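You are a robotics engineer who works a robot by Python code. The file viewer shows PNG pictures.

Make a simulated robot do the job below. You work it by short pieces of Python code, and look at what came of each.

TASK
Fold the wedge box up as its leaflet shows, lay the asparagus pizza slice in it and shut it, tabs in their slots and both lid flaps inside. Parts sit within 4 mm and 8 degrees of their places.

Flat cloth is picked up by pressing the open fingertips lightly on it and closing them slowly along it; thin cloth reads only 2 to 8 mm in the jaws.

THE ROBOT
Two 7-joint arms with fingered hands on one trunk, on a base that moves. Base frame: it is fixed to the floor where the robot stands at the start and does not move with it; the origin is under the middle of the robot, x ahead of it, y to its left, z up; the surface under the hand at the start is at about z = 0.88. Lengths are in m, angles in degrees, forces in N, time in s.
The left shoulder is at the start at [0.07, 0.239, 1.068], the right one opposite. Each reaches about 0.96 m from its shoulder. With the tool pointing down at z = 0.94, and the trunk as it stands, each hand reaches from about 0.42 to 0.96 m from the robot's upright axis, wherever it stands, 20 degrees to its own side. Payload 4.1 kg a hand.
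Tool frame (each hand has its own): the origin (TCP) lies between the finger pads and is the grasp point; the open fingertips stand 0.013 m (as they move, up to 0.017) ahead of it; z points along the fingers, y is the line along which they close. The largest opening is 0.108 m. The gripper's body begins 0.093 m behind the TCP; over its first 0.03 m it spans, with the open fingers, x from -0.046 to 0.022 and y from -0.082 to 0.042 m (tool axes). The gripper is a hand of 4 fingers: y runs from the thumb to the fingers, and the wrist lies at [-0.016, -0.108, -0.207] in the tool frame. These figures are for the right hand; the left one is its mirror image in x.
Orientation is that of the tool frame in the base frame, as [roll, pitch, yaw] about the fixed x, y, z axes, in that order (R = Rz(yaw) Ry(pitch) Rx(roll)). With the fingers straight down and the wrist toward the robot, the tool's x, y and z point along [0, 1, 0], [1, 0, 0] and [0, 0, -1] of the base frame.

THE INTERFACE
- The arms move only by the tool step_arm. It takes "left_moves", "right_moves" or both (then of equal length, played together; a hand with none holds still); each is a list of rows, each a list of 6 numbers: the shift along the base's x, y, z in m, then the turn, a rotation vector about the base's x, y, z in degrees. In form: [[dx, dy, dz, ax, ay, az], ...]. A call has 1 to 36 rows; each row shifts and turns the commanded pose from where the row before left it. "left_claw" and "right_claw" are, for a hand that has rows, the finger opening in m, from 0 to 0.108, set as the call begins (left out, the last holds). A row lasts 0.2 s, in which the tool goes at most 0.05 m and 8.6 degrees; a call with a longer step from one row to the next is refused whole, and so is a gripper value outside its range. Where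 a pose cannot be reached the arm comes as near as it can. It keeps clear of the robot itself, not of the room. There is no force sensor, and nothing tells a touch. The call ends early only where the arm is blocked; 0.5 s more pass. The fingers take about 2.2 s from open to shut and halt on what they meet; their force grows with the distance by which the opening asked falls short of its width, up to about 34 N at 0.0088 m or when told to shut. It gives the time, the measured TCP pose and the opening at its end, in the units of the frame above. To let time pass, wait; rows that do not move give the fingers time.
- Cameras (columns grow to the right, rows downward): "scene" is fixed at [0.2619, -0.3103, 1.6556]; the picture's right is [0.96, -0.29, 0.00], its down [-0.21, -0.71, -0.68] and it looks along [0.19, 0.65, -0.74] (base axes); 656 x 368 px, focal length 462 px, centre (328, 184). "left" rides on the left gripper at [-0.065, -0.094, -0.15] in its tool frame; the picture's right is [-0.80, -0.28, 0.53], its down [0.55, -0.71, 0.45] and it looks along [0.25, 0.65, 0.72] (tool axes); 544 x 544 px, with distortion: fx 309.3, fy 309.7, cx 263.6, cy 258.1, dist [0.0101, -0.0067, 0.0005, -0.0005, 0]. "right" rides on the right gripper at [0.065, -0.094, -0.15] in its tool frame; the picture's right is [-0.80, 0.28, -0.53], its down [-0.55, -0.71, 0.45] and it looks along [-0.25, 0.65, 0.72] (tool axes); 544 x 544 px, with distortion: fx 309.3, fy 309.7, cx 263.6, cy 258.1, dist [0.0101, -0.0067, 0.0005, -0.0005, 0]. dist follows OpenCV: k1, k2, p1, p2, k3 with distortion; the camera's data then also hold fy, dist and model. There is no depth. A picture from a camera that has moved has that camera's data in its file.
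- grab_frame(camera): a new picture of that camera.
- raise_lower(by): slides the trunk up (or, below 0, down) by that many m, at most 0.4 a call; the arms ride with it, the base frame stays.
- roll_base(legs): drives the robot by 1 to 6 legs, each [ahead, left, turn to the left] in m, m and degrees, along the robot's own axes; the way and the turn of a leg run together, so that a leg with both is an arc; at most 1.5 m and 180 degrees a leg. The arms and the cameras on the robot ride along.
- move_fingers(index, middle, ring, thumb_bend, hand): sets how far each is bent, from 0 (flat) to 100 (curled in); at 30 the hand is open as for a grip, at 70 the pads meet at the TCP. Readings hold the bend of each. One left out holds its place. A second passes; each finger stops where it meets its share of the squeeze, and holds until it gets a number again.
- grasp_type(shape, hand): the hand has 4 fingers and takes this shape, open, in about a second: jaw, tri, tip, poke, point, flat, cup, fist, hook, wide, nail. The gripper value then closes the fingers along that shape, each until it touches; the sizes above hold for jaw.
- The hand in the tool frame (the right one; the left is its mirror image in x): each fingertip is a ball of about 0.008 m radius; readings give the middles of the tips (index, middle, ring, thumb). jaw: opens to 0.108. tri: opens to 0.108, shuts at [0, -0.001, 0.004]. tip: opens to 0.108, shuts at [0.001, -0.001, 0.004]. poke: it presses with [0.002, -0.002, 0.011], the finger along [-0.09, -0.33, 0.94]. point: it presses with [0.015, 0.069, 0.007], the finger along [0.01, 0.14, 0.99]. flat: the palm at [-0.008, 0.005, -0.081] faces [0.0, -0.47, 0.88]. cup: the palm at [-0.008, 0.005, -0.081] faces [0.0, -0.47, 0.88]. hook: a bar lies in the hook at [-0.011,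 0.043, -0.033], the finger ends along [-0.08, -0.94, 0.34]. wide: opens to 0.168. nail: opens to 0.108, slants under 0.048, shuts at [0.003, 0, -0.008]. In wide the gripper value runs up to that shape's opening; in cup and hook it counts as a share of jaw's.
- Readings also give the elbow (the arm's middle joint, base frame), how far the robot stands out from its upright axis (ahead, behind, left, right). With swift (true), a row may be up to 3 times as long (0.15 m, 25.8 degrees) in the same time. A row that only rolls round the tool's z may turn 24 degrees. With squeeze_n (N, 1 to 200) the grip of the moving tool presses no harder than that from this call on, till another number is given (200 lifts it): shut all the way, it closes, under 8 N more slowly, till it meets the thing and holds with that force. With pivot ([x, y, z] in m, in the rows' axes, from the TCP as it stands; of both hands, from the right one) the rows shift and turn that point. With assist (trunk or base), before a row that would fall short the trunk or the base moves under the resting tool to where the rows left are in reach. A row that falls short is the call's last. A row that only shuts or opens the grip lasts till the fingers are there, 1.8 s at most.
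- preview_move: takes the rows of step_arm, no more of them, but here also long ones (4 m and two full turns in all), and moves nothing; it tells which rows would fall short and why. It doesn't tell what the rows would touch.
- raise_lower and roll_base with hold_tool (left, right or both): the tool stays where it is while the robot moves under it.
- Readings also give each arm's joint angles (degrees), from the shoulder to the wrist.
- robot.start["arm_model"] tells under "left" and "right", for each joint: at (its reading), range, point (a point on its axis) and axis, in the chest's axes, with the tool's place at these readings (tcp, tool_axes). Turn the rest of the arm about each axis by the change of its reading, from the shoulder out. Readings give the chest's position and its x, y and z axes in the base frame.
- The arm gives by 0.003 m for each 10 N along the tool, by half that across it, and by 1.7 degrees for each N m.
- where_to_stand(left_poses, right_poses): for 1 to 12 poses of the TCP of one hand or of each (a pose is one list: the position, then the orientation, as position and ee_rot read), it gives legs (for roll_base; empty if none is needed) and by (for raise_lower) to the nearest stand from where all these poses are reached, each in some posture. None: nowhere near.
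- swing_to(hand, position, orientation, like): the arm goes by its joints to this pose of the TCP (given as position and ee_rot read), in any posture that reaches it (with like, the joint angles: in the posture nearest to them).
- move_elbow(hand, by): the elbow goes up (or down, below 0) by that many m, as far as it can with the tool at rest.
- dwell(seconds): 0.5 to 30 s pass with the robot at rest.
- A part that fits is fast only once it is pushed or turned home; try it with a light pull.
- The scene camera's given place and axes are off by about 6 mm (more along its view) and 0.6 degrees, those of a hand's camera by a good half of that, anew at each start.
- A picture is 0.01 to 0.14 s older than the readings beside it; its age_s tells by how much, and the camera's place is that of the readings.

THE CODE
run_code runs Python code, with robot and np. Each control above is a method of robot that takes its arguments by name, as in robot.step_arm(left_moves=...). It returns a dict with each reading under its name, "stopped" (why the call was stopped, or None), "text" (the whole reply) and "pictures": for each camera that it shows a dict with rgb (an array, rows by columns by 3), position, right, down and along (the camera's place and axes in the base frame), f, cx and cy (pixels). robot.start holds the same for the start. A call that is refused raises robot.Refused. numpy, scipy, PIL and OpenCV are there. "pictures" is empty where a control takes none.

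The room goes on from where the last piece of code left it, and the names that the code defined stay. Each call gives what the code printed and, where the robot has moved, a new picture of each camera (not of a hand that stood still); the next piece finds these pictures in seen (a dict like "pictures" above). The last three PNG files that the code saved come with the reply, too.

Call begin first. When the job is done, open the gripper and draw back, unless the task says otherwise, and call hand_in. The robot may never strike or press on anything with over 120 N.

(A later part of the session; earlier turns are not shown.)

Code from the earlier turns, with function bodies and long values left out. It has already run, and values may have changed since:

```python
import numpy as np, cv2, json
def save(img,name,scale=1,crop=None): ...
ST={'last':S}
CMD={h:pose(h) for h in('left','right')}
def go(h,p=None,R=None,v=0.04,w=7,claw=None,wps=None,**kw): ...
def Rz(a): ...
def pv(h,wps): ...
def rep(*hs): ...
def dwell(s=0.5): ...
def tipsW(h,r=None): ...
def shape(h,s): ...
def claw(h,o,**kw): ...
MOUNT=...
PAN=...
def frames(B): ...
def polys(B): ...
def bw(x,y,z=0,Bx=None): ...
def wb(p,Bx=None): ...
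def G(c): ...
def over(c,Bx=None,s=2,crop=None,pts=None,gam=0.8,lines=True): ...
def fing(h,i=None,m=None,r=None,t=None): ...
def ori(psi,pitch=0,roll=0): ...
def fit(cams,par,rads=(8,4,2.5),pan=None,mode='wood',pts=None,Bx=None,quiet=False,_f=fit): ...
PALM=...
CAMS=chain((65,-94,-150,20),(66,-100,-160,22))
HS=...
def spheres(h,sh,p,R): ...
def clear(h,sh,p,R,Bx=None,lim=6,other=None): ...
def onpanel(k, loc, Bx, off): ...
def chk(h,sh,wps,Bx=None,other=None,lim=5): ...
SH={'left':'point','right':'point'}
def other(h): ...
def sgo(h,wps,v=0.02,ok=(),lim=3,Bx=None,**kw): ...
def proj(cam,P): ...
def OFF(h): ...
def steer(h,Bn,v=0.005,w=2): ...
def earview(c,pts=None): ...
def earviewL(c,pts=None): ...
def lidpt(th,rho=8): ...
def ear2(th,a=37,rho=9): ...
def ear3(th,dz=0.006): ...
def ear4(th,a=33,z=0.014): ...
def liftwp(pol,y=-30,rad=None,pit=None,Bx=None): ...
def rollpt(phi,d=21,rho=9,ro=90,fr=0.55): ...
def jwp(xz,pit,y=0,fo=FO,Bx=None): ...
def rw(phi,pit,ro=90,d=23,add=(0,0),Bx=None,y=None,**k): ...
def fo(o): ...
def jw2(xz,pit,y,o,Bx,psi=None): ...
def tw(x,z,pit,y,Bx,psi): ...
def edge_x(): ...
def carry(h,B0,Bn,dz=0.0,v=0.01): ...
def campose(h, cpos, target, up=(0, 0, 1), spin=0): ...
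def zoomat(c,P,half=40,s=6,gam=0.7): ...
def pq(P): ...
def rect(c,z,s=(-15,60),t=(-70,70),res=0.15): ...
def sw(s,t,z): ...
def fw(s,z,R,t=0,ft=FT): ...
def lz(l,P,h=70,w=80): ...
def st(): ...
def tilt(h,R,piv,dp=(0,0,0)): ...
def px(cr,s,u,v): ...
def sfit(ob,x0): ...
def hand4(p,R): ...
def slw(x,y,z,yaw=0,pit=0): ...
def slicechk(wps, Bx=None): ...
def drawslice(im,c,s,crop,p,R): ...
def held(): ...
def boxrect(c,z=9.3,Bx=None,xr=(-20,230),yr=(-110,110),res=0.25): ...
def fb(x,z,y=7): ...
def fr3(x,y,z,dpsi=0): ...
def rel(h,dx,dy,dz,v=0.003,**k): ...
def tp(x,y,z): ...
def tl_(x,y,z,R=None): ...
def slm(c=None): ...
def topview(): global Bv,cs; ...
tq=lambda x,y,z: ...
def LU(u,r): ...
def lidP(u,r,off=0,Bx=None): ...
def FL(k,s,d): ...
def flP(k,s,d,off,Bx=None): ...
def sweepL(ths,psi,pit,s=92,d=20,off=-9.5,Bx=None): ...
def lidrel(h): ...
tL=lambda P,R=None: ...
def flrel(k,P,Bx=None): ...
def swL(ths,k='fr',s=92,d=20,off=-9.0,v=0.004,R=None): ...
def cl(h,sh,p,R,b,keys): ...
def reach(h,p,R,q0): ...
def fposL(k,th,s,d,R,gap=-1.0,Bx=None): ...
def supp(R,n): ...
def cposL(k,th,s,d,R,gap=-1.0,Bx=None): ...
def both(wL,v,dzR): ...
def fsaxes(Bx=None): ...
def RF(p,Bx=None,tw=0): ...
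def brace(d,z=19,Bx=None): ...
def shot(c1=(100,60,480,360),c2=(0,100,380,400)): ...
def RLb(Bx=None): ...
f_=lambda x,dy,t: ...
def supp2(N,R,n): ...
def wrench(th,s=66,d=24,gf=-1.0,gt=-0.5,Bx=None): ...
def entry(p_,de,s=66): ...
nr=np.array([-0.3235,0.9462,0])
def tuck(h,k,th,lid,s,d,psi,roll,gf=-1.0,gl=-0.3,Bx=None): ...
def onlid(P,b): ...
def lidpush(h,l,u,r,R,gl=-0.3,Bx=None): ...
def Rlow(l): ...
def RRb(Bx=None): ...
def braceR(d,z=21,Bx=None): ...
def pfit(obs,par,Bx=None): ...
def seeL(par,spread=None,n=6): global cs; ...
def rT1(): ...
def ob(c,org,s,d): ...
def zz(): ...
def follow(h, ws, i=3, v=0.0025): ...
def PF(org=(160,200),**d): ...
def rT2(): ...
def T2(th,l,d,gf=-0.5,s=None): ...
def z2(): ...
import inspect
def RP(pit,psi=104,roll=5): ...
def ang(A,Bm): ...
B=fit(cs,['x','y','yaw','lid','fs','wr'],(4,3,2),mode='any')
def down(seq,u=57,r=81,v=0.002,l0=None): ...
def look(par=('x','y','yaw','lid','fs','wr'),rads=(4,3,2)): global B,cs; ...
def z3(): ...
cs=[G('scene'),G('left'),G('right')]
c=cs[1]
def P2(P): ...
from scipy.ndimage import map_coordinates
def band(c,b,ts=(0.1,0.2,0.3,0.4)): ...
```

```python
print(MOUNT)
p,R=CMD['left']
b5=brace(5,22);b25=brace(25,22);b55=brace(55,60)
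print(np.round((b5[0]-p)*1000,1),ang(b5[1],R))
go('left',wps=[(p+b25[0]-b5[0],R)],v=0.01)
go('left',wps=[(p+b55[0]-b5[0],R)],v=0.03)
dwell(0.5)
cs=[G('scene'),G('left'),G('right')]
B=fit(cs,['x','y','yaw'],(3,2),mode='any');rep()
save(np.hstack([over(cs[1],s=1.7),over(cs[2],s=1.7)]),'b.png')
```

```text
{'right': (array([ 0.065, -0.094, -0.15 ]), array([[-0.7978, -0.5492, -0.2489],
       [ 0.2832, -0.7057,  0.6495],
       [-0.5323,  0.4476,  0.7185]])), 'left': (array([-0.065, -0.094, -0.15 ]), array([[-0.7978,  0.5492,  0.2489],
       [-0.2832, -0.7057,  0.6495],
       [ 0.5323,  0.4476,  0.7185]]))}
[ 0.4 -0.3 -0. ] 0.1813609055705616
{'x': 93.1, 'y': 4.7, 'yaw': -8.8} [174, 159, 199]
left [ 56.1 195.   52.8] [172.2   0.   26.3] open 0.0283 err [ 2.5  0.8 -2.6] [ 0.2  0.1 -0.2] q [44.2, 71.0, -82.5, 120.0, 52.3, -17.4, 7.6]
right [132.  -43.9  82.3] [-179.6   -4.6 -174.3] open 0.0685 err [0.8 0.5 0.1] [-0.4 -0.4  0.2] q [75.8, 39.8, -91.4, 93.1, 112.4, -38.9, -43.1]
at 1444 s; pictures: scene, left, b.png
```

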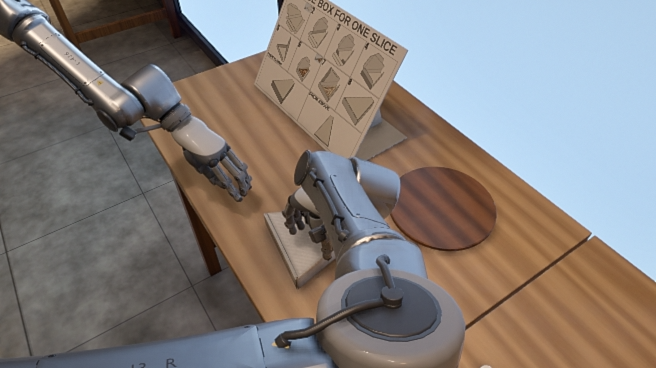

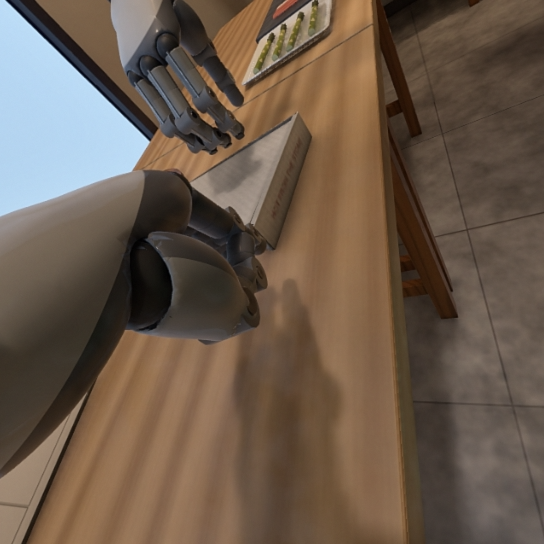

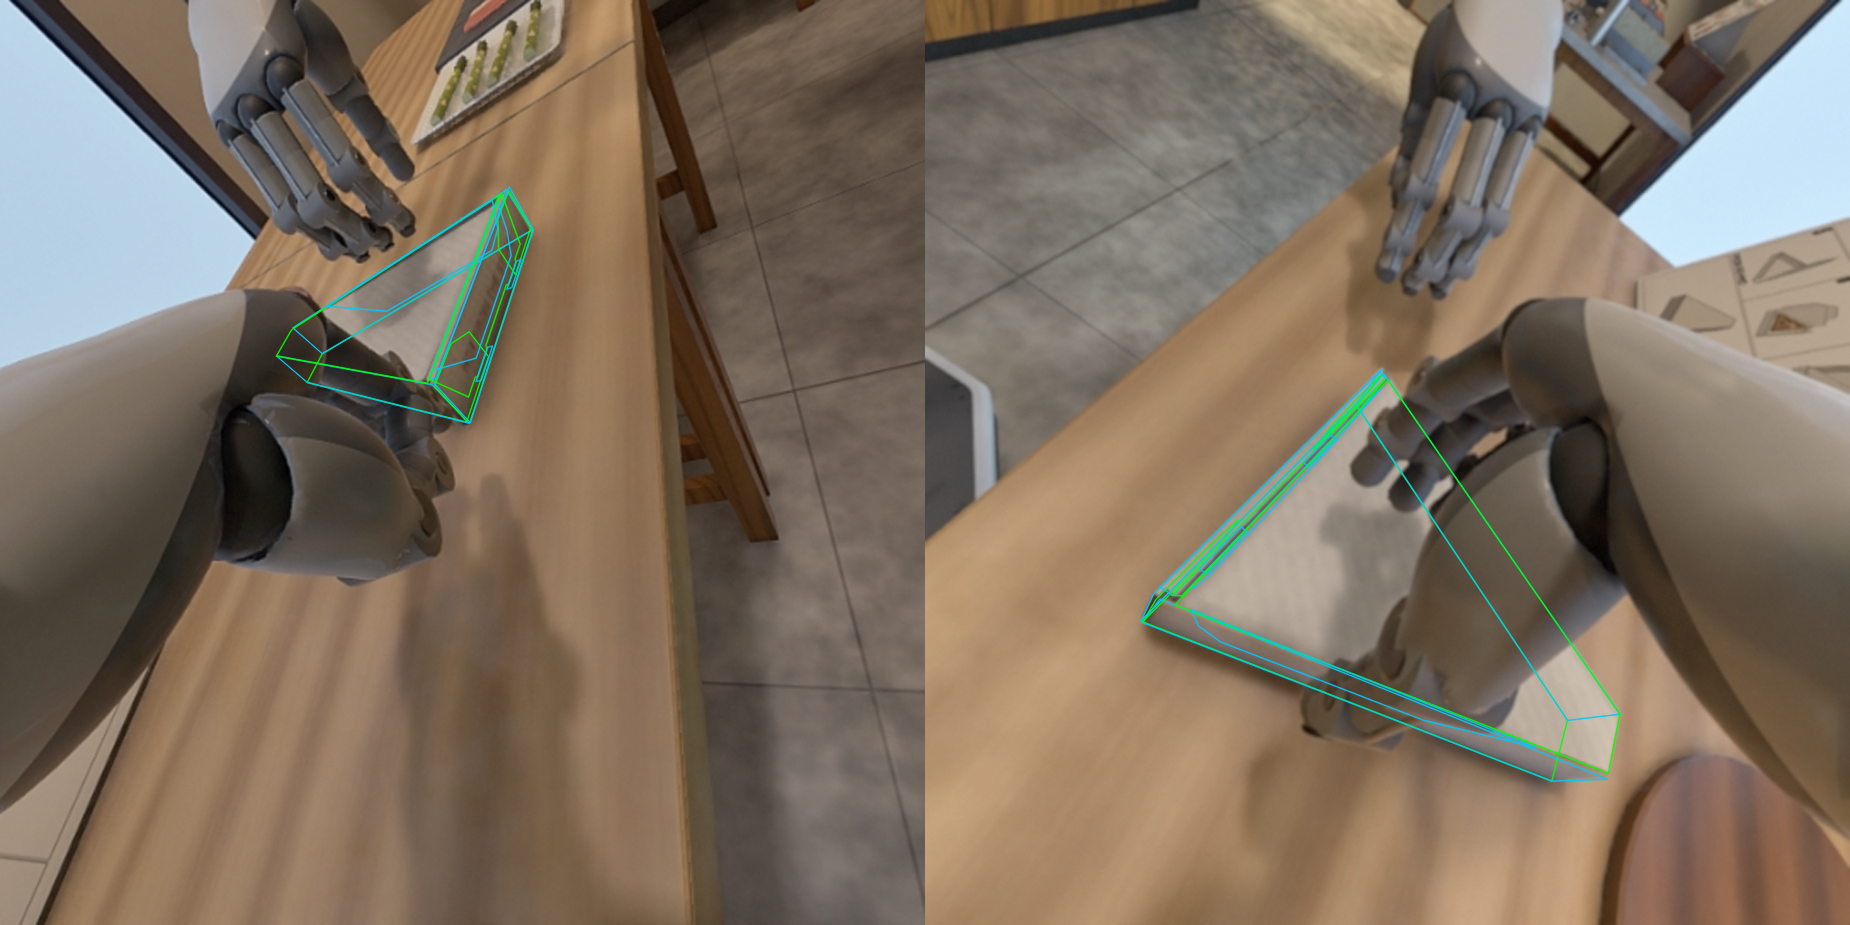

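```python
p,R=CMD['right']
w=[(p+[0,-0.02,0.05],R),(p+[0.0,-0.12,0.09],R)]
print(pv('right',w))
sgo('right',w,v=0.04)
def camat(h,p,R,c0):
    c=dict(c0);M=R@MOUNT[h][1];c['position']=p+R@MOUNT[h][0];c['right'],c['down'],c['along']=M[:,0],M[:,1],M[:,2];return c
def occl(h,p,R,c,P):
    S=spheres(h,SH[h],p,R);o=c['position'];m=99
    for k,(cc,r) in S.items():
        if 'cam' in k: continue
        for X in P:
            d=X-o;L=np.linalg.norm(d);d=d/L;t=np.clip((cc-o)@d,0,L);m=min(m,(np.linalg.norm(cc-o-t[:,None]*d,axis=1)-r).min()*1000)
    return m
TG=np.array([bw(10,-81,35),bw(60,-64,35),bw(120,-44,35)])
res=[]
for psi in(-100,-85,-70,-55):
  for pit in(-10,-25,-40):
    R=Rz(B['yaw'])@ori(psi,pit,0)
    for x in range(20,161,20):
      for y in range(-100,41,20):
        for z in(70,85,100):
            p=bw(x,y,z);c=camat('left',p,R,cs[1]);uv=proj(c,TG)
            if uv.min()<30 or uv.max()>514 or ((TG-c['position'])@c['along']).min()<0.03: continue
            e=uv[1]-uv[0];e/=np.linalg.norm(e);n=np.array([-e[1],e[0]])
            s=abs((proj(c,TG[:1]-[0,0,0.001])[0]-uv[0])@n)
            res.append((s,psi,pit,x,y,z))
res.sort(reverse=True);k=0
for s,psi,pit,x,y,z in res:
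    R=Rz(B['yaw'])@ori(psi,pit,0);p=bw(x,y,z);c=camat('left',p,R,cs[1])
    if occl('left',p,R,c,TG)<3: continue
    if clear('left',SH['left'],p,R,B,15): continue
    print(round(s,2),psi,pit,x,y,z,np.round(wb(c['position'])),np.round(proj(c,TG)).tolist());k+=1
    if k>12: break
```

```text
every row is in reach
2.7 -55 -40 120 -100 70 [-30.   1. 124.] [[511.0, 392.0], [358.0, 424.0], [245.0, 448.0]]
2.49 -55 -40 120 -80 70 [-30.  21. 124.] [[514.0, 346.0], [374.0, 384.0], [267.0, 413.0]]
2.38 -55 -40 100 -100 70 [-50.   1. 124.] [[444.0, 391.0], [321.0, 420.0], [225.0, 442.0]]
2.28 -70 -40 100 -100 70 [-19.  36. 124.] [[460.0, 343.0], [345.0, 399.0], [236.0, 452.0]]
2.24 -55 -40 100 -100 85 [-50.   1. 140.] [[465.0, 422.0], [340.0, 444.0], [241.0, 462.0]]
2.21 -55 -40 100 -80 70 [-50.  21. 124.] [[453.0, 351.0], [339.0, 384.0], [247.0, 411.0]]
2.21 -70 -40 120 -80 70 [  1.  56. 124.] [[505.0, 299.0], [390.0, 357.0], [279.0, 413.0]]
2.2 -70 -40 100 -100 85 [-19.  36. 140.] [[479.0, 371.0], [364.0, 424.0], [253.0, 473.0]]
2.12 -55 -40 80 -100 70 [-70.   1. 124.] [[393.0, 390.0], [291.0, 416.0], [208.0, 437.0]]
2.12 -70 -40 100 -100 100 [-19.  36. 154.] [[497.0, 399.0], [382.0, 448.0], [271.0, 494.0]]
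2.11 -85 -40 120 -100 70 [ 41.  62. 124.] [[503.0, 286.0], [405.0, 358.0], [289.0, 442.0]]
2.1 -55 -40 100 -100 100 [-50.   1. 154.] [[486.0, 452.0], [358.0, 468.0], [258.0, 481.0]]
2.1 -55 -40 100 -80 85 [-50.  21. 140.] [[472.0, 379.0], [356.0, 407.0], [262.0, 429.0]]
at 1445 s; pictures: scene, right
```

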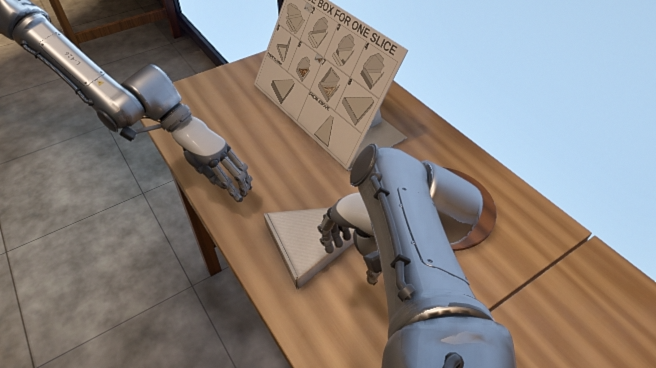

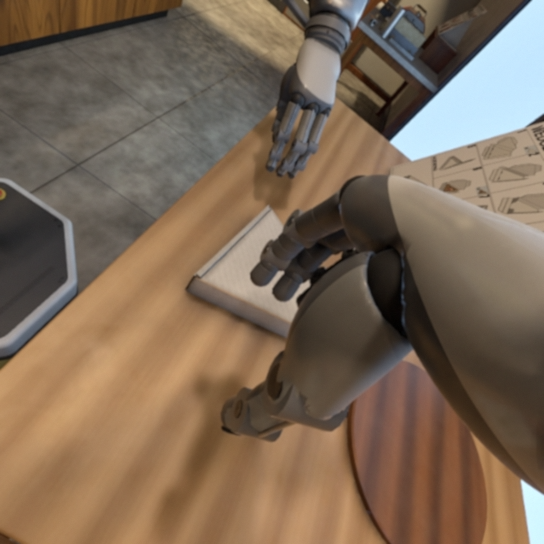

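```python
p,R=CMD['right']
w=[(np.array([0.12,-0.22,0.20]),ori(60,0,0)),(np.array([0.10,-0.30,0.24]),ori(20,0,0))]
print(pv('right',w))
RV=Rz(B['yaw'])@ori(-55,-35,0)
p,R=CMD['left']
wl=[(p+[0,0,0.06],R),(bw(40,40,115),RV),(bw(100,-80,85),RV)]
print(pv('left',wl),chk('left',SH['left'],wl,None,None,25))
```

```text
every row is in reach
every row is in reach {}
at 1445 s; pictures: scene
```

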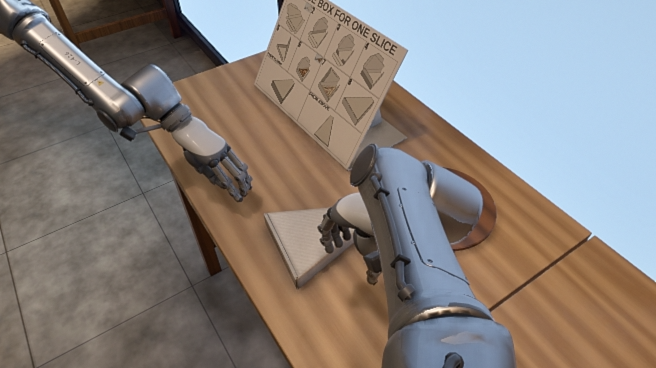

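```python
sgo('right',w,v=0.04,w=5)
rep('right')
sgo('left',wl,v=0.025,w=4)
dwell(1)
cs=[G('scene'),G('left'),G('right')];rep()
V1=cs[1];Bv=dict(B);fit([V1],['x','y','z','yaw'],rads=(10,6,3),mode='any',Bx=Bv)
save(np.hstack([over(V1,s=1.7,lines=False),over(V1,Bv,s=1.7)]),'b.png')
```

```text
right [ 100.7 -300.5  242.8] [180.    0.3 110.2] open 0.0685 err [ 0.7 -0.5  2.8] [-0.3 -0.1  0.2] q [69.8, 86.4, -88.4, 134.4, 43.4, -45.0, 65.4]
left [181.2 -87.5  80.5] [145.   -0.1  26.2] open 0.0284 err [ 1.5  2.1 -4.5] [ 0.  -0.1 -0. ] q [40.9, 31.5, -66.2, 93.5, 41.0, -10.2, 9.2]
right [ 103.  -300.7  242. ] [180.    0.2 110.2] open 0.0685 err [ 3.  -0.7  2. ] [-0.2 -0.1  0.2] q [69.8, 86.5, -88.4, 134.6, 43.3, -45.0, 65.4]
{'x': 95.0, 'y': 6.4, 'z': 1.0, 'yaw': -8.5} [118]
at 1455 s; pictures: scene, right, left, b.png
```

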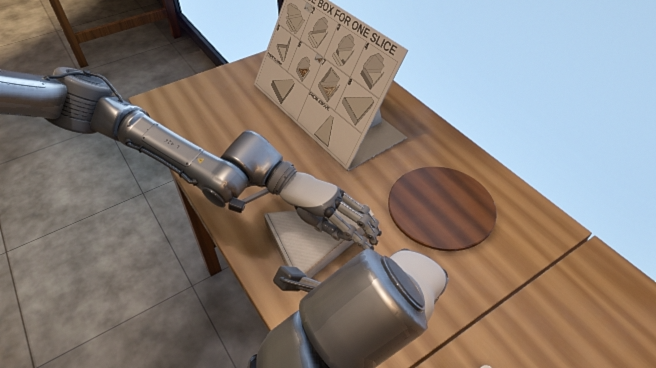

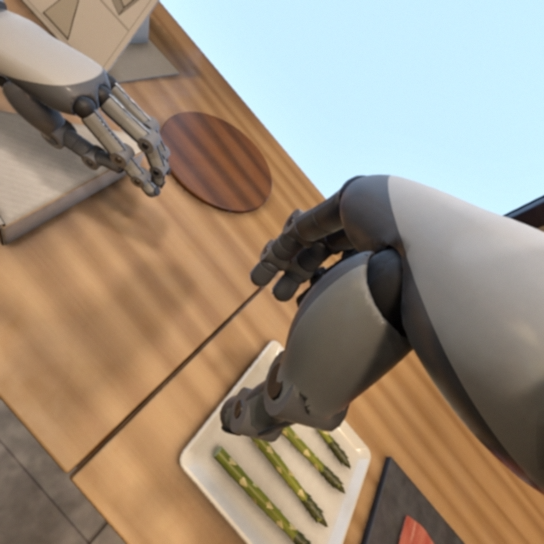

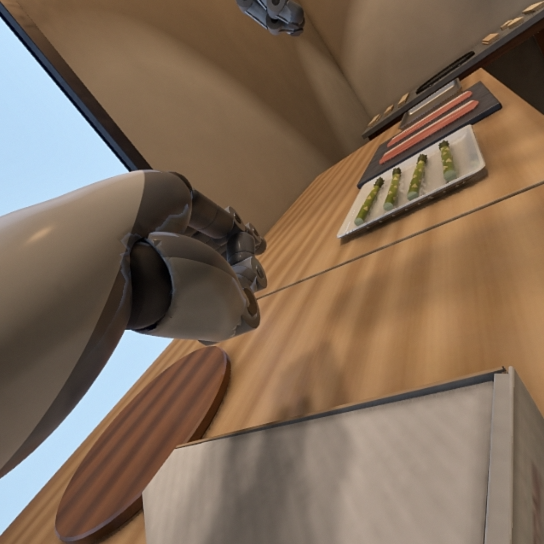

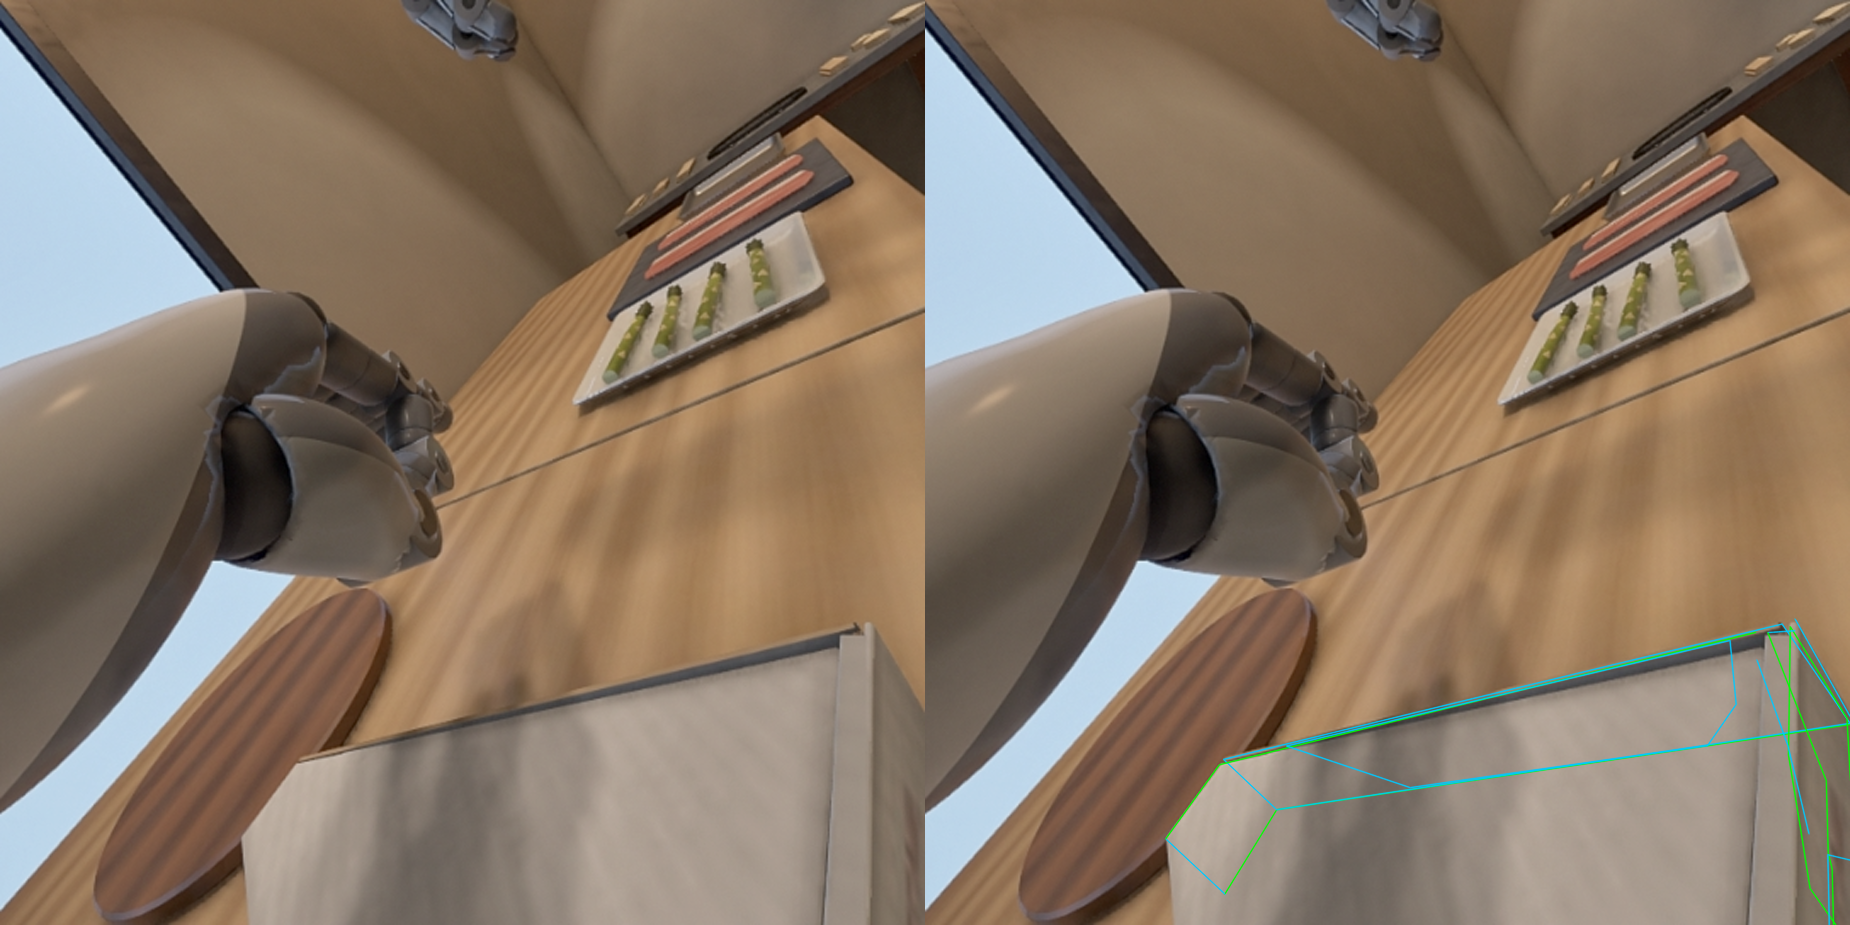

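```python
def band2(c,b,ts):
    g=c['rgb'].astype(float);out=[]
    for t in ts:
        A=onpanel('wr',(13.5+t*199.8,-118.5+t*68.7),b,0.85);A2=onpanel('wr',(13.5+(t+.02)*199.8,-118.5+(t+.02)*68.7),b,0.85)
        a=proj(c,A[None])[0];e=proj(c,A2[None])[0]-a;e/=np.linalg.norm(e);n=np.array([-e[1],e[0]])
        if n@(proj(c,A[None]-[0,0,0.002])[0]-a)<0:n=-n
        sz=(proj(c,A[None]-[0,0,0.001])[0]-a)@n;sg=(proj(c,A[None]+(bw(*nr,b)-bw(0,0,0,b)))[0]-a)@n
        ss=np.arange(-6,16,0.1)
        prof=np.mean([map_coordinates(g[...,0],[(a[1]+ss*n[1]+o*e[1]),(a[0]+ss*n[0]+o*e[0])],order=3) for o in np.arange(-3,3.1)],0)
        i=np.argmin(prof);d=np.gradient(prof);i0=np.argmin(d[:i]);i1=i+np.argmax(d[i:])
        r=onlid(A,dict(b,lid=89))[1]
        print('t %.2f r %.0f  edges %.1f %.1f  width %.2f px  sz %.2f sg %.2f  -> %.2f mm if no gap; min %.0f'%(t,r,ss[i0],ss[i1],ss[i1]-ss[i0],sz,sg,(ss[i1]-ss[i0])/sz,prof[i]))
        out.append((r,ss[i1]-ss[i0],sz,sg))
    return np.array(out)
print(nr)
o1=band2(V1,Bv,np.arange(0.06,0.9,0.07))
save(np.vstack([over(V1,s=9,crop=(340,355,540,425),lines=False),over(V1,s=9,crop=(150,400,350,470),lines=False)]),'a.png')
```

```text
[-0.3235  0.9462  0.    ]
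t 0.06 r 151  edges 0.3 8.5  width 8.20 px  sz 1.92 sg 2.03  -> 4.27 mm if no gap; min 47
t 0.13 r 142  edges 0.4 7.7  width 7.30 px  sz 1.82 sg 1.92  -> 4.02 mm if no gap; min 48
t 0.20 r 133  edges 0.5 6.9  width 6.40 px  sz 1.72 sg 1.82  -> 3.72 mm if no gap; min 52
t 0.27 r 124  edges 0.5 6.2  width 5.70 px  sz 1.64 sg 1.73  -> 3.48 mm if no gap; min 54
t 0.34 r 115  edges 0.4 5.5  width 5.10 px  sz 1.56 sg 1.65  -> 3.27 mm if no gap; min 55
t 0.41 r 106  edges 0.5 4.8  width 4.30 px  sz 1.49 sg 1.57  -> 2.88 mm if no gap; min 48
t 0.48 r 97  edges 0.8 4.3  width 3.50 px  sz 1.43 sg 1.51  -> 2.45 mm if no gap; min 45
t 0.55 r 88  edges -2.4 3.7  width 6.10 px  sz 1.37 sg 1.44  -> 4.46 mm if no gap; min 42
t 0.62 r 79  edges -2.2 3.3  width 5.50 px  sz 1.31 sg 1.39  -> 4.19 mm if no gap; min 48
t 0.69 r 70  edges -2.0 2.7  width 4.70 px  sz 1.26 sg 1.33  -> 3.72 mm if no gap; min 43
t 0.76 r 61  edges 0.3 2.2  width 1.90 px  sz 1.22 sg 1.28  -> 1.56 mm if no gap; min 68
t 0.83 r 52  edges 0.2 1.6  width 1.40 px  sz 1.17 sg 1.24  -> 1.19 mm if no gap; min 77
at 1455 s; pictures: a.png
```

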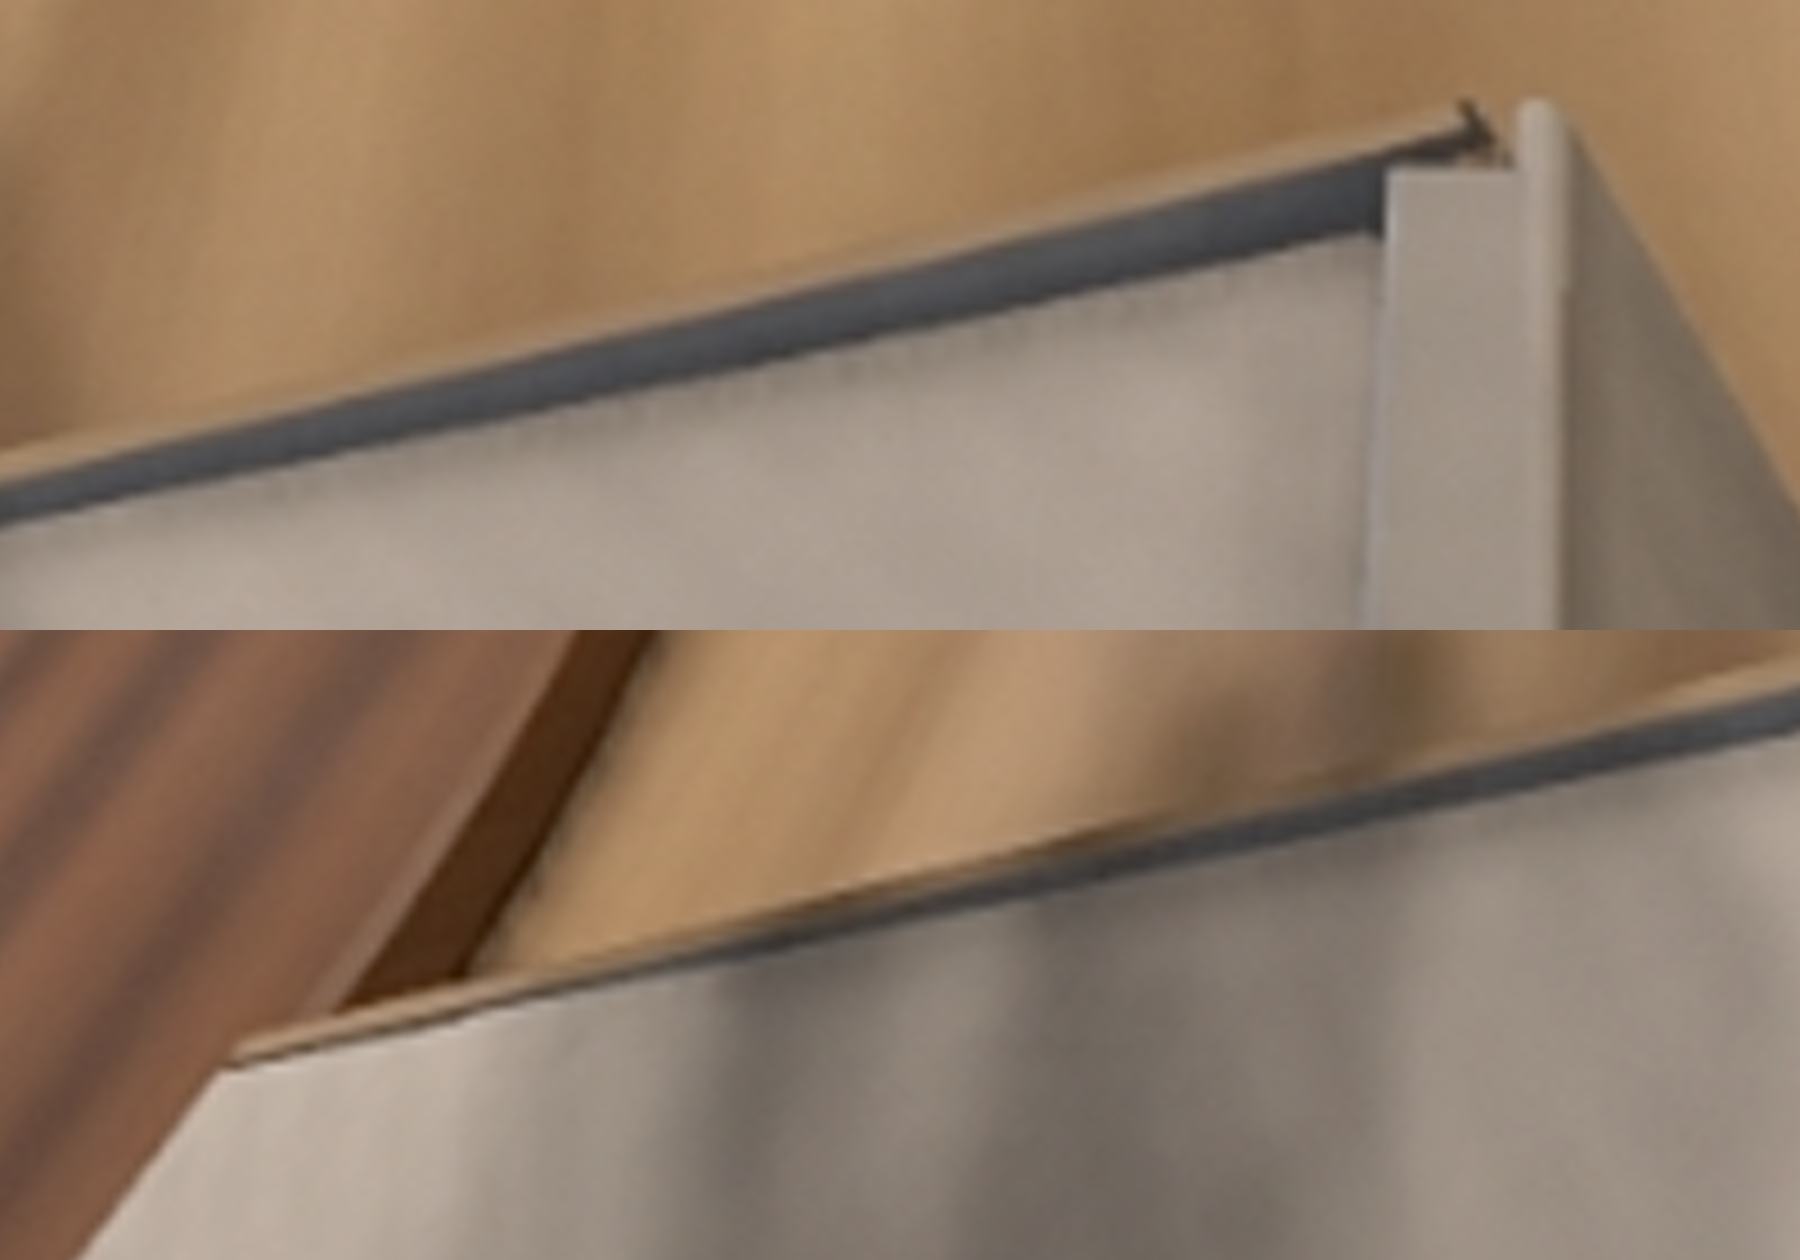

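```python
print(HS.keys())
for k in('f3',):
    for j,v in HS[k].items(): print(k,j,np.round(v*1000).astype(int).tolist())
print(np.round(PALM*1000).astype(int).tolist());print(np.round(CAMS*1000).astype(int).tolist())
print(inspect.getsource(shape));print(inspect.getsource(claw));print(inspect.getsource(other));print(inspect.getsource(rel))
for n in('SP','SM','SK','SN','STn','SCr','JN','JT','GRV'):
    v=globals().get(n);print(n,np.round(v,4) if isinstance(v,np.ndarray) else v)
print(ST['last']['left_bend'],ST['last']['left_fingertips'])
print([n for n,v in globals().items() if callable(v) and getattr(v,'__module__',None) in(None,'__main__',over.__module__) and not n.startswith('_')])
```

```text
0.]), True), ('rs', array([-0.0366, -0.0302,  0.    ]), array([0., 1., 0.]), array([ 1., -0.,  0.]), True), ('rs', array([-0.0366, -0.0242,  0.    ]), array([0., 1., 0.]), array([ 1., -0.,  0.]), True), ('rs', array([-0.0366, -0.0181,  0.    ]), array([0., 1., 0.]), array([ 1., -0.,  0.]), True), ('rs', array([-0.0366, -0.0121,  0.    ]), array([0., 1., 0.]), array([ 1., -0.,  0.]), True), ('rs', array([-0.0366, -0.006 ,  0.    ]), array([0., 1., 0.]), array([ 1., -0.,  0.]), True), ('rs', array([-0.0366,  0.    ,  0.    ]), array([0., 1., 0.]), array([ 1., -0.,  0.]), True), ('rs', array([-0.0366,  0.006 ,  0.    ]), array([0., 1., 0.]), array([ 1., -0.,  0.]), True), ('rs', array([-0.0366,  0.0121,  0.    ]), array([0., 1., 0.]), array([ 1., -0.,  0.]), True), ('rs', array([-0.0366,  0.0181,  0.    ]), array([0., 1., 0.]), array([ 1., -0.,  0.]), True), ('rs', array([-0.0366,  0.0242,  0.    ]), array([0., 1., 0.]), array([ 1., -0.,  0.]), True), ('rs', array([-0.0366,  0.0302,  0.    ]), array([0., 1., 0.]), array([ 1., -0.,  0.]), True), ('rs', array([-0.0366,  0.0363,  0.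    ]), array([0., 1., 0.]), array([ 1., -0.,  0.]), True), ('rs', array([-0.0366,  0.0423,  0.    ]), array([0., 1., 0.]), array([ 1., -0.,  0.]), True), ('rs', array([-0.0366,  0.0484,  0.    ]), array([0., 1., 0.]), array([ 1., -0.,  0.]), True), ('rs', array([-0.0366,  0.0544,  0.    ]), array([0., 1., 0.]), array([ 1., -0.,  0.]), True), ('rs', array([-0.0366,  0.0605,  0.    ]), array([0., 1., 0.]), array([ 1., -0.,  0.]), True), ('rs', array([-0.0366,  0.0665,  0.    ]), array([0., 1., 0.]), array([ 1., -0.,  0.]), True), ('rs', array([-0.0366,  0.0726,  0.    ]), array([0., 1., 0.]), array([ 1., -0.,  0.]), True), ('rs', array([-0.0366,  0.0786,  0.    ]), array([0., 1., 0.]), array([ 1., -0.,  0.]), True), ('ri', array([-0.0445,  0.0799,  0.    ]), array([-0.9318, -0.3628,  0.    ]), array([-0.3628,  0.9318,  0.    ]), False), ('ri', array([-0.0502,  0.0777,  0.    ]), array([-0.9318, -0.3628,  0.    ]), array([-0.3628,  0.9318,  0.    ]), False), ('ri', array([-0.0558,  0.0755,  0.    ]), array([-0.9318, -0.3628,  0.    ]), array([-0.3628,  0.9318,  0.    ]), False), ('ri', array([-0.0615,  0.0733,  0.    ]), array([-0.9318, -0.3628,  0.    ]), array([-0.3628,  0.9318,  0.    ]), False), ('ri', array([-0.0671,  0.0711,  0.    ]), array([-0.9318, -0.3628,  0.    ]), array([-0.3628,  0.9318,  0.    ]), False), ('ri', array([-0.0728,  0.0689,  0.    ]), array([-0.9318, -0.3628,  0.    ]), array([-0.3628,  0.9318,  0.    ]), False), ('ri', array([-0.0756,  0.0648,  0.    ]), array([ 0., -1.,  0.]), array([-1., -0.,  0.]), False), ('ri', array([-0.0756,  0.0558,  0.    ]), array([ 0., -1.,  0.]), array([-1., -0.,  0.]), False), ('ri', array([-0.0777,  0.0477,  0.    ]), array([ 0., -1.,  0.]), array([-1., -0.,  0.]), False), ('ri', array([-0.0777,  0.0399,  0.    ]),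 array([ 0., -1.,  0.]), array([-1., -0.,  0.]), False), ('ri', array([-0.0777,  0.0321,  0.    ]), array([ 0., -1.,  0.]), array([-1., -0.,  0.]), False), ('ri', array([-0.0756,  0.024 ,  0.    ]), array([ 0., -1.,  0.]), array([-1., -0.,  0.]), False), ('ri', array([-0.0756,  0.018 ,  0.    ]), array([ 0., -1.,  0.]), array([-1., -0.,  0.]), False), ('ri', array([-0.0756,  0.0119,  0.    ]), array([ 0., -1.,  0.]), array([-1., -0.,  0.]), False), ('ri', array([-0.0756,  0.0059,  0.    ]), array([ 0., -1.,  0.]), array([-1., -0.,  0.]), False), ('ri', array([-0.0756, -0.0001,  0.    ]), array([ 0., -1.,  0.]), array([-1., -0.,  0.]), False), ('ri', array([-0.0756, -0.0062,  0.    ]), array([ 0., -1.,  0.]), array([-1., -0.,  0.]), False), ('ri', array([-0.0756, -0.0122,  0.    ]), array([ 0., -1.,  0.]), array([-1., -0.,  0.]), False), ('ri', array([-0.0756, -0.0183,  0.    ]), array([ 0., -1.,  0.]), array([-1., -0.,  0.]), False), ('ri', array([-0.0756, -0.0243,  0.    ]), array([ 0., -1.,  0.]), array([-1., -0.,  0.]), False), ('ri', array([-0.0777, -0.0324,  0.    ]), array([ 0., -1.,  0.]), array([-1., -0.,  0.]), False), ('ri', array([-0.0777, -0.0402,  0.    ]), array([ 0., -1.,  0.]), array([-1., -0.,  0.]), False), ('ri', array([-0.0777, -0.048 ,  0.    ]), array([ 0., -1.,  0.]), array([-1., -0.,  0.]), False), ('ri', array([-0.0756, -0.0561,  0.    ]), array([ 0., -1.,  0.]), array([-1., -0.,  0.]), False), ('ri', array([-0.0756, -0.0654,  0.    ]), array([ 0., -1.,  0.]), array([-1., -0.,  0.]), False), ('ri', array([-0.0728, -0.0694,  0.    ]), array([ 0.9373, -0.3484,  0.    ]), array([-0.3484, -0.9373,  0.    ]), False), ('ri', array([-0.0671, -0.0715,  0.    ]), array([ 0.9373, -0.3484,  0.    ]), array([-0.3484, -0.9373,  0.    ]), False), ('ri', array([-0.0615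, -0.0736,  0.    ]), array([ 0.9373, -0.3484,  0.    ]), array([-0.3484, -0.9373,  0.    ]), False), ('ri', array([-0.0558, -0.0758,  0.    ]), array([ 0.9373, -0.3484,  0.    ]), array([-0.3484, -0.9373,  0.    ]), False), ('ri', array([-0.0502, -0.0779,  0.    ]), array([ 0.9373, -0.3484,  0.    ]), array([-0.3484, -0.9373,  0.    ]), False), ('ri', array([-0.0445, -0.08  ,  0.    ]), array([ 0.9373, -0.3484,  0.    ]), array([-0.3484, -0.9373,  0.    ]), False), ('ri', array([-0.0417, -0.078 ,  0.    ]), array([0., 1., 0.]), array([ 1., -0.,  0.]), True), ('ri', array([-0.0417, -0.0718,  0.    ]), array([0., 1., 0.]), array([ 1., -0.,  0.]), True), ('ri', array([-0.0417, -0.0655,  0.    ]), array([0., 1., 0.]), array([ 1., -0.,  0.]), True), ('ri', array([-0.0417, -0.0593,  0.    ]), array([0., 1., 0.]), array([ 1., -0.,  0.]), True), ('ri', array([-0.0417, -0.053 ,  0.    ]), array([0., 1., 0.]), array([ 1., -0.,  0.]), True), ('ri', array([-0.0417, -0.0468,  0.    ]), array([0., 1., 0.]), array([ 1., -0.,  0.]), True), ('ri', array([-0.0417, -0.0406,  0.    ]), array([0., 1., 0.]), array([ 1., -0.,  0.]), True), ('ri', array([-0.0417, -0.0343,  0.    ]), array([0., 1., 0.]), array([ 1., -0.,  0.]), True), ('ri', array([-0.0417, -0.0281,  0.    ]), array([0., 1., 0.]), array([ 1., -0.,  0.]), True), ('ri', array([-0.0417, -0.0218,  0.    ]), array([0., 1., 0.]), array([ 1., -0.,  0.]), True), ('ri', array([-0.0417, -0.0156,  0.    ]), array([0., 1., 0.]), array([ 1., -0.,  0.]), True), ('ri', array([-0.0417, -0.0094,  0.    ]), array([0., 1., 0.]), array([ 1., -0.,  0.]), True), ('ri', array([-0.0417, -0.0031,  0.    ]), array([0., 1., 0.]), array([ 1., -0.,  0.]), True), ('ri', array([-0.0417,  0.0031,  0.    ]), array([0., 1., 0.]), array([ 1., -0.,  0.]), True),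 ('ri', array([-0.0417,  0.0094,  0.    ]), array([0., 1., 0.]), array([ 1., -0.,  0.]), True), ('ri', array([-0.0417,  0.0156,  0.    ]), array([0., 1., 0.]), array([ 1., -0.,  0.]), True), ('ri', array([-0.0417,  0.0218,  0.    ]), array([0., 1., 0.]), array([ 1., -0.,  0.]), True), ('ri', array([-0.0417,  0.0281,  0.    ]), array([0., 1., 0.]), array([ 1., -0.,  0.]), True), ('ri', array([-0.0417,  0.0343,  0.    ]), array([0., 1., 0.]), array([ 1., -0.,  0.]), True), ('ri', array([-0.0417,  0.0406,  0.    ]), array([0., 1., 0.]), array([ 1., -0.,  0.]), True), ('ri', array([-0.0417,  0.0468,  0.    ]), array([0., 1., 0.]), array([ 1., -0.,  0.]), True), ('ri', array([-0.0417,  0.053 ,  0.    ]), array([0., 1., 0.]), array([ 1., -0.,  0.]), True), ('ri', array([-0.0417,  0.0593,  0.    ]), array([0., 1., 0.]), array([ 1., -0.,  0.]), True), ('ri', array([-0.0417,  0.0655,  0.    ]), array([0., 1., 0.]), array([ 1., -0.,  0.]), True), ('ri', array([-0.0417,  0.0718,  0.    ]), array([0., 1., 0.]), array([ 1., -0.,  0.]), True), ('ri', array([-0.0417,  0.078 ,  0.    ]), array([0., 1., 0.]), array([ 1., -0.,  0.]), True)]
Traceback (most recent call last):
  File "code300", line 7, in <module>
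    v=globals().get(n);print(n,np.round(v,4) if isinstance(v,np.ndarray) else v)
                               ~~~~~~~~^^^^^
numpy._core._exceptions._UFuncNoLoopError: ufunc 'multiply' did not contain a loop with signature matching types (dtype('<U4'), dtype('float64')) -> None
at 1455 s; pictures: none, as the robot has not moved
```

```python
print(HS.keys())
for k in('f3',):
    for j,v in HS[k].items(): print(k,j,np.round(v*1000).astype(int).tolist()[::3])
print(np.round(PALM*1000).astype(int).tolist()[::3]);print(np.round(CAMS*1000).astype(int).tolist())
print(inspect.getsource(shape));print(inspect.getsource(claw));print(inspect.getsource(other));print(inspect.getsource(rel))
for n in('JN','JT','GRV'):
    v=globals().get(n);print(n,np.round(v*1000,1).tolist())
print(ST['last']['left_bend'],ST['last']['left_fingertips'])
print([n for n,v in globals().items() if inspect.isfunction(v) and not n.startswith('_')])
```

```text
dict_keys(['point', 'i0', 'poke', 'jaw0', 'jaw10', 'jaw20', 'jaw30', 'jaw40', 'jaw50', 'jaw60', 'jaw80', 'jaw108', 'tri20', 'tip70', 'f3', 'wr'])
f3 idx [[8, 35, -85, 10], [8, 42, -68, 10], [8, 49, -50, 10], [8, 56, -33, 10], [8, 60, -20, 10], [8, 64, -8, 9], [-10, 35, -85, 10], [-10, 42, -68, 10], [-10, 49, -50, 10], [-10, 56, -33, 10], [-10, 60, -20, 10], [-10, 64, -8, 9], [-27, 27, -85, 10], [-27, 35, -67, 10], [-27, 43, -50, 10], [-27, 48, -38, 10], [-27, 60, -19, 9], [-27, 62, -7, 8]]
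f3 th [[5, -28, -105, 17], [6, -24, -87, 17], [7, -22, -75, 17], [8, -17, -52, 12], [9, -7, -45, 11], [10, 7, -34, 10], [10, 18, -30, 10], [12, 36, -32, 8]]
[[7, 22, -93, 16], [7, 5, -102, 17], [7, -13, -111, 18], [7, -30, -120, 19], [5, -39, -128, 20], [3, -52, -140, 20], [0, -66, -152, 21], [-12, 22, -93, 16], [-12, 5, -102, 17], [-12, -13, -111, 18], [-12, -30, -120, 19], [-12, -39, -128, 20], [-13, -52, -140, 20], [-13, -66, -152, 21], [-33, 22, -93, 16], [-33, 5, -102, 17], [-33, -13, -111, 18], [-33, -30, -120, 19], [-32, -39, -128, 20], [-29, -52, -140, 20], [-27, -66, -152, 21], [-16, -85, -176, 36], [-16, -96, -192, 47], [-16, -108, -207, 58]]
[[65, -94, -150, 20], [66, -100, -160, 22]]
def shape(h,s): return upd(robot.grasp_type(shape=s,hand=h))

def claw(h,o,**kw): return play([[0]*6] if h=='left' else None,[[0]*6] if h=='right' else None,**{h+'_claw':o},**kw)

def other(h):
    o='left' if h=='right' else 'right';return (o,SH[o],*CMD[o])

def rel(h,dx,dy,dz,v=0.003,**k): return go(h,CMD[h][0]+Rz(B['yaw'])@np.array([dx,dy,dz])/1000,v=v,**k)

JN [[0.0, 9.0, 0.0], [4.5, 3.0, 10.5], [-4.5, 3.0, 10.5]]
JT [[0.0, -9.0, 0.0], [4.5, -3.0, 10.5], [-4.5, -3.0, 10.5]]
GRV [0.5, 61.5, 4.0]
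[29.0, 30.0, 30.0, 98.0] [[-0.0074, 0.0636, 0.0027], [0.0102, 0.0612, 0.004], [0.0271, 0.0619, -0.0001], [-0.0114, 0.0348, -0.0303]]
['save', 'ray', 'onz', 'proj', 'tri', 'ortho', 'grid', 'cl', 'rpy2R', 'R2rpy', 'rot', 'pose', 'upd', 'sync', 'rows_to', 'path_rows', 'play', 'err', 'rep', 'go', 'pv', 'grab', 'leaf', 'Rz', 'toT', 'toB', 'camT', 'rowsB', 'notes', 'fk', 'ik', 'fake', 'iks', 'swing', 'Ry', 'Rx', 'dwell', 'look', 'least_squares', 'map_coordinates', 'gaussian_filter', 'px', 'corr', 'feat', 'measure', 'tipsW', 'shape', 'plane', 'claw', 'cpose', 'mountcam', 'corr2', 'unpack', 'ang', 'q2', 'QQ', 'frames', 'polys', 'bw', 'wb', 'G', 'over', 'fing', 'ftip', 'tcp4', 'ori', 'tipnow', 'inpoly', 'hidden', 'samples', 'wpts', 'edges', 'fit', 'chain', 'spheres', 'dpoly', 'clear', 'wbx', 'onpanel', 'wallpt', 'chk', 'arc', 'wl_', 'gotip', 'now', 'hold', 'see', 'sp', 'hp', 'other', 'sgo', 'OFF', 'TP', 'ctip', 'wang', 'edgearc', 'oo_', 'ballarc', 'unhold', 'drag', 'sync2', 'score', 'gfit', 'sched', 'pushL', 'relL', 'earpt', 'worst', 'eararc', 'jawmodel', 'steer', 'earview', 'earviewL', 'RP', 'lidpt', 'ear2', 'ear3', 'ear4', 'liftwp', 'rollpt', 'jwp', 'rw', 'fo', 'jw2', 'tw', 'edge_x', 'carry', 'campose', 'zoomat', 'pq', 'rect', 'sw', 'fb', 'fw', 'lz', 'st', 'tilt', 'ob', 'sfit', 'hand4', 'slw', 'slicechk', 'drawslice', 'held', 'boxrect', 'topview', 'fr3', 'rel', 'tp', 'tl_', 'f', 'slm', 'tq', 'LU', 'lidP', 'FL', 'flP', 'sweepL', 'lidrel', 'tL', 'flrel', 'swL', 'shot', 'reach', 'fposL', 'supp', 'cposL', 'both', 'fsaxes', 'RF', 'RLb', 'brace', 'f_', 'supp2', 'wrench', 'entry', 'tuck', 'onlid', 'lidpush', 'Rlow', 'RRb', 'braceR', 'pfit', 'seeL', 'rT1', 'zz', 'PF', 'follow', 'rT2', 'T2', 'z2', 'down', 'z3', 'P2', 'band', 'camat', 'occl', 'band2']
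at 1455 s; pictures: none, as the robot has not moved
```

```python
RH=Rz(B['yaw'])@ori(-15,0,0)
wl=[(bw(100,-40,125),RV),(bw(165,10,135),RH)]
print(pv('left',wl));sgo('left',wl,v=0.025,w=4)
shape('left','hook');print(ST['last']['left_bend'],ST['last']['left_fingertips'],ST['last']['left_opening'])
shape('right','jaw');fing('right',t=100);fing('right',t=100);SH['right']='f3'
print(ST['last']['right_bend'],ST['last']['right_fingertips'])
RW=Rz(B['yaw'])@ori(109,-15,0)
w=[(np.array([0.12,-0.26,0.20]),ori(60,-5,0)),(bw(95,-190,120),RW)]
print(pv('right',w),chk('right','f3',w,None,other('right'),25))
```

```text
every row is in reach
[41.0, 50.0, 54.0, 78.0] [[-0.01, 0.053, -0.0122], [0.0108, 0.0414, -0.0105], [0.0315, 0.0367, -0.0149], [-0.0131, 0.0469, -0.024]] 0.0397
[30.0, 30.0, 30.0, 100.0] [[0.0086, 0.0611, 0.0038], [-0.0102, 0.0607, 0.0035], [-0.0283, 0.0624, 0.0], [0.0106, 0.0348, -0.0264]]
every row is in reach {}
at 1465 s; pictures: scene, right, left
```

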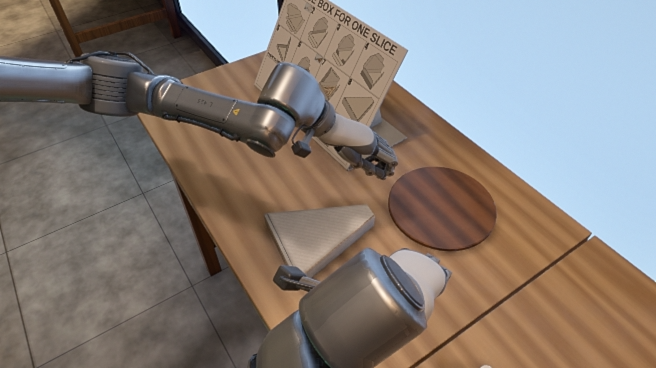

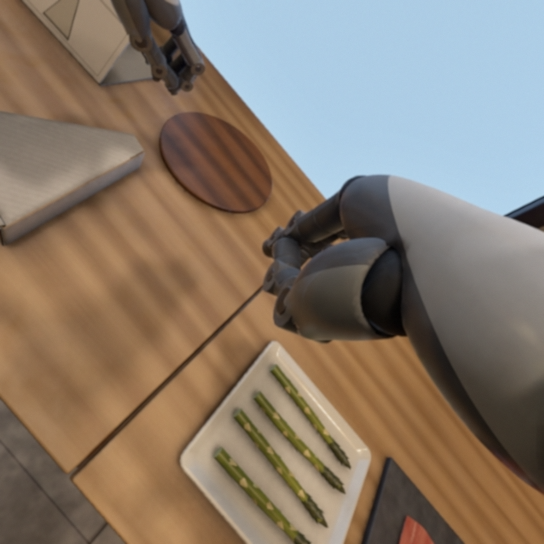

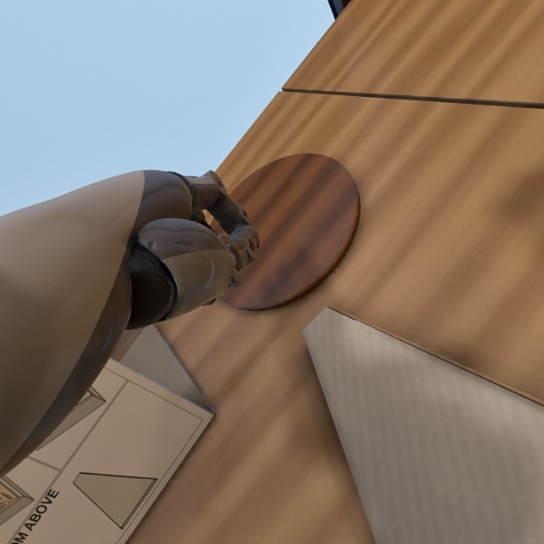

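```python
shape('left','jaw');dwell(1);print(ST['last']['left_bend'],ST['last']['left_fingertips'])
shape('left','hook');dwell(1);print(ST['last']['left_bend'],ST['last']['left_fingertips'],ST['last']['left_opening'])
SH['left']='jaw108'
sgo('right',w,v=0.03,w=5);dwell(0.5);rep()
cs=[G('scene'),G('left'),G('right')]
save(np.hstack([over(cs[1],s=1.7,pts=tipsW('left')),over(cs[2],s=1.7,pts=tipsW('left'))]),'b.png')
```

```text
[31.0, 30.0, 30.0, 31.0] [[-0.0088, 0.0579, 0.0043], [0.0089, 0.0602, 0.0041], [0.0283, 0.0615, -0.0004], [0.008, -0.062, 0.0021]]
[43.0, 51.0, 57.0, 76.0] [[-0.0093, 0.0504, -0.0131], [0.0108, 0.0402, -0.0107], [0.0304, 0.0343, -0.0178], [-0.0124, 0.0431, -0.0207]] 0.0399
left [260.4  -7.8 130.9] [180.   -0.1  66.1] open 0.0399 err [ 2.7  2.8 -4.1] [ 0.1 -0.  -0.1] q [52.3, 24.9, -55.6, 90.3, 32.1, -69.2, 43.5]
right [ 161.9 -196.7  121.2] [ 164.9    0.5 -169.9] open 0.0274 err [3.9 0.9 1.2] [ 0.2 -0.5 -0.1] q [62.5, 55.7, -71.8, 84.6, 134.7, -56.9, -81.7]
at 1474 s; pictures: scene, right, b.png
```

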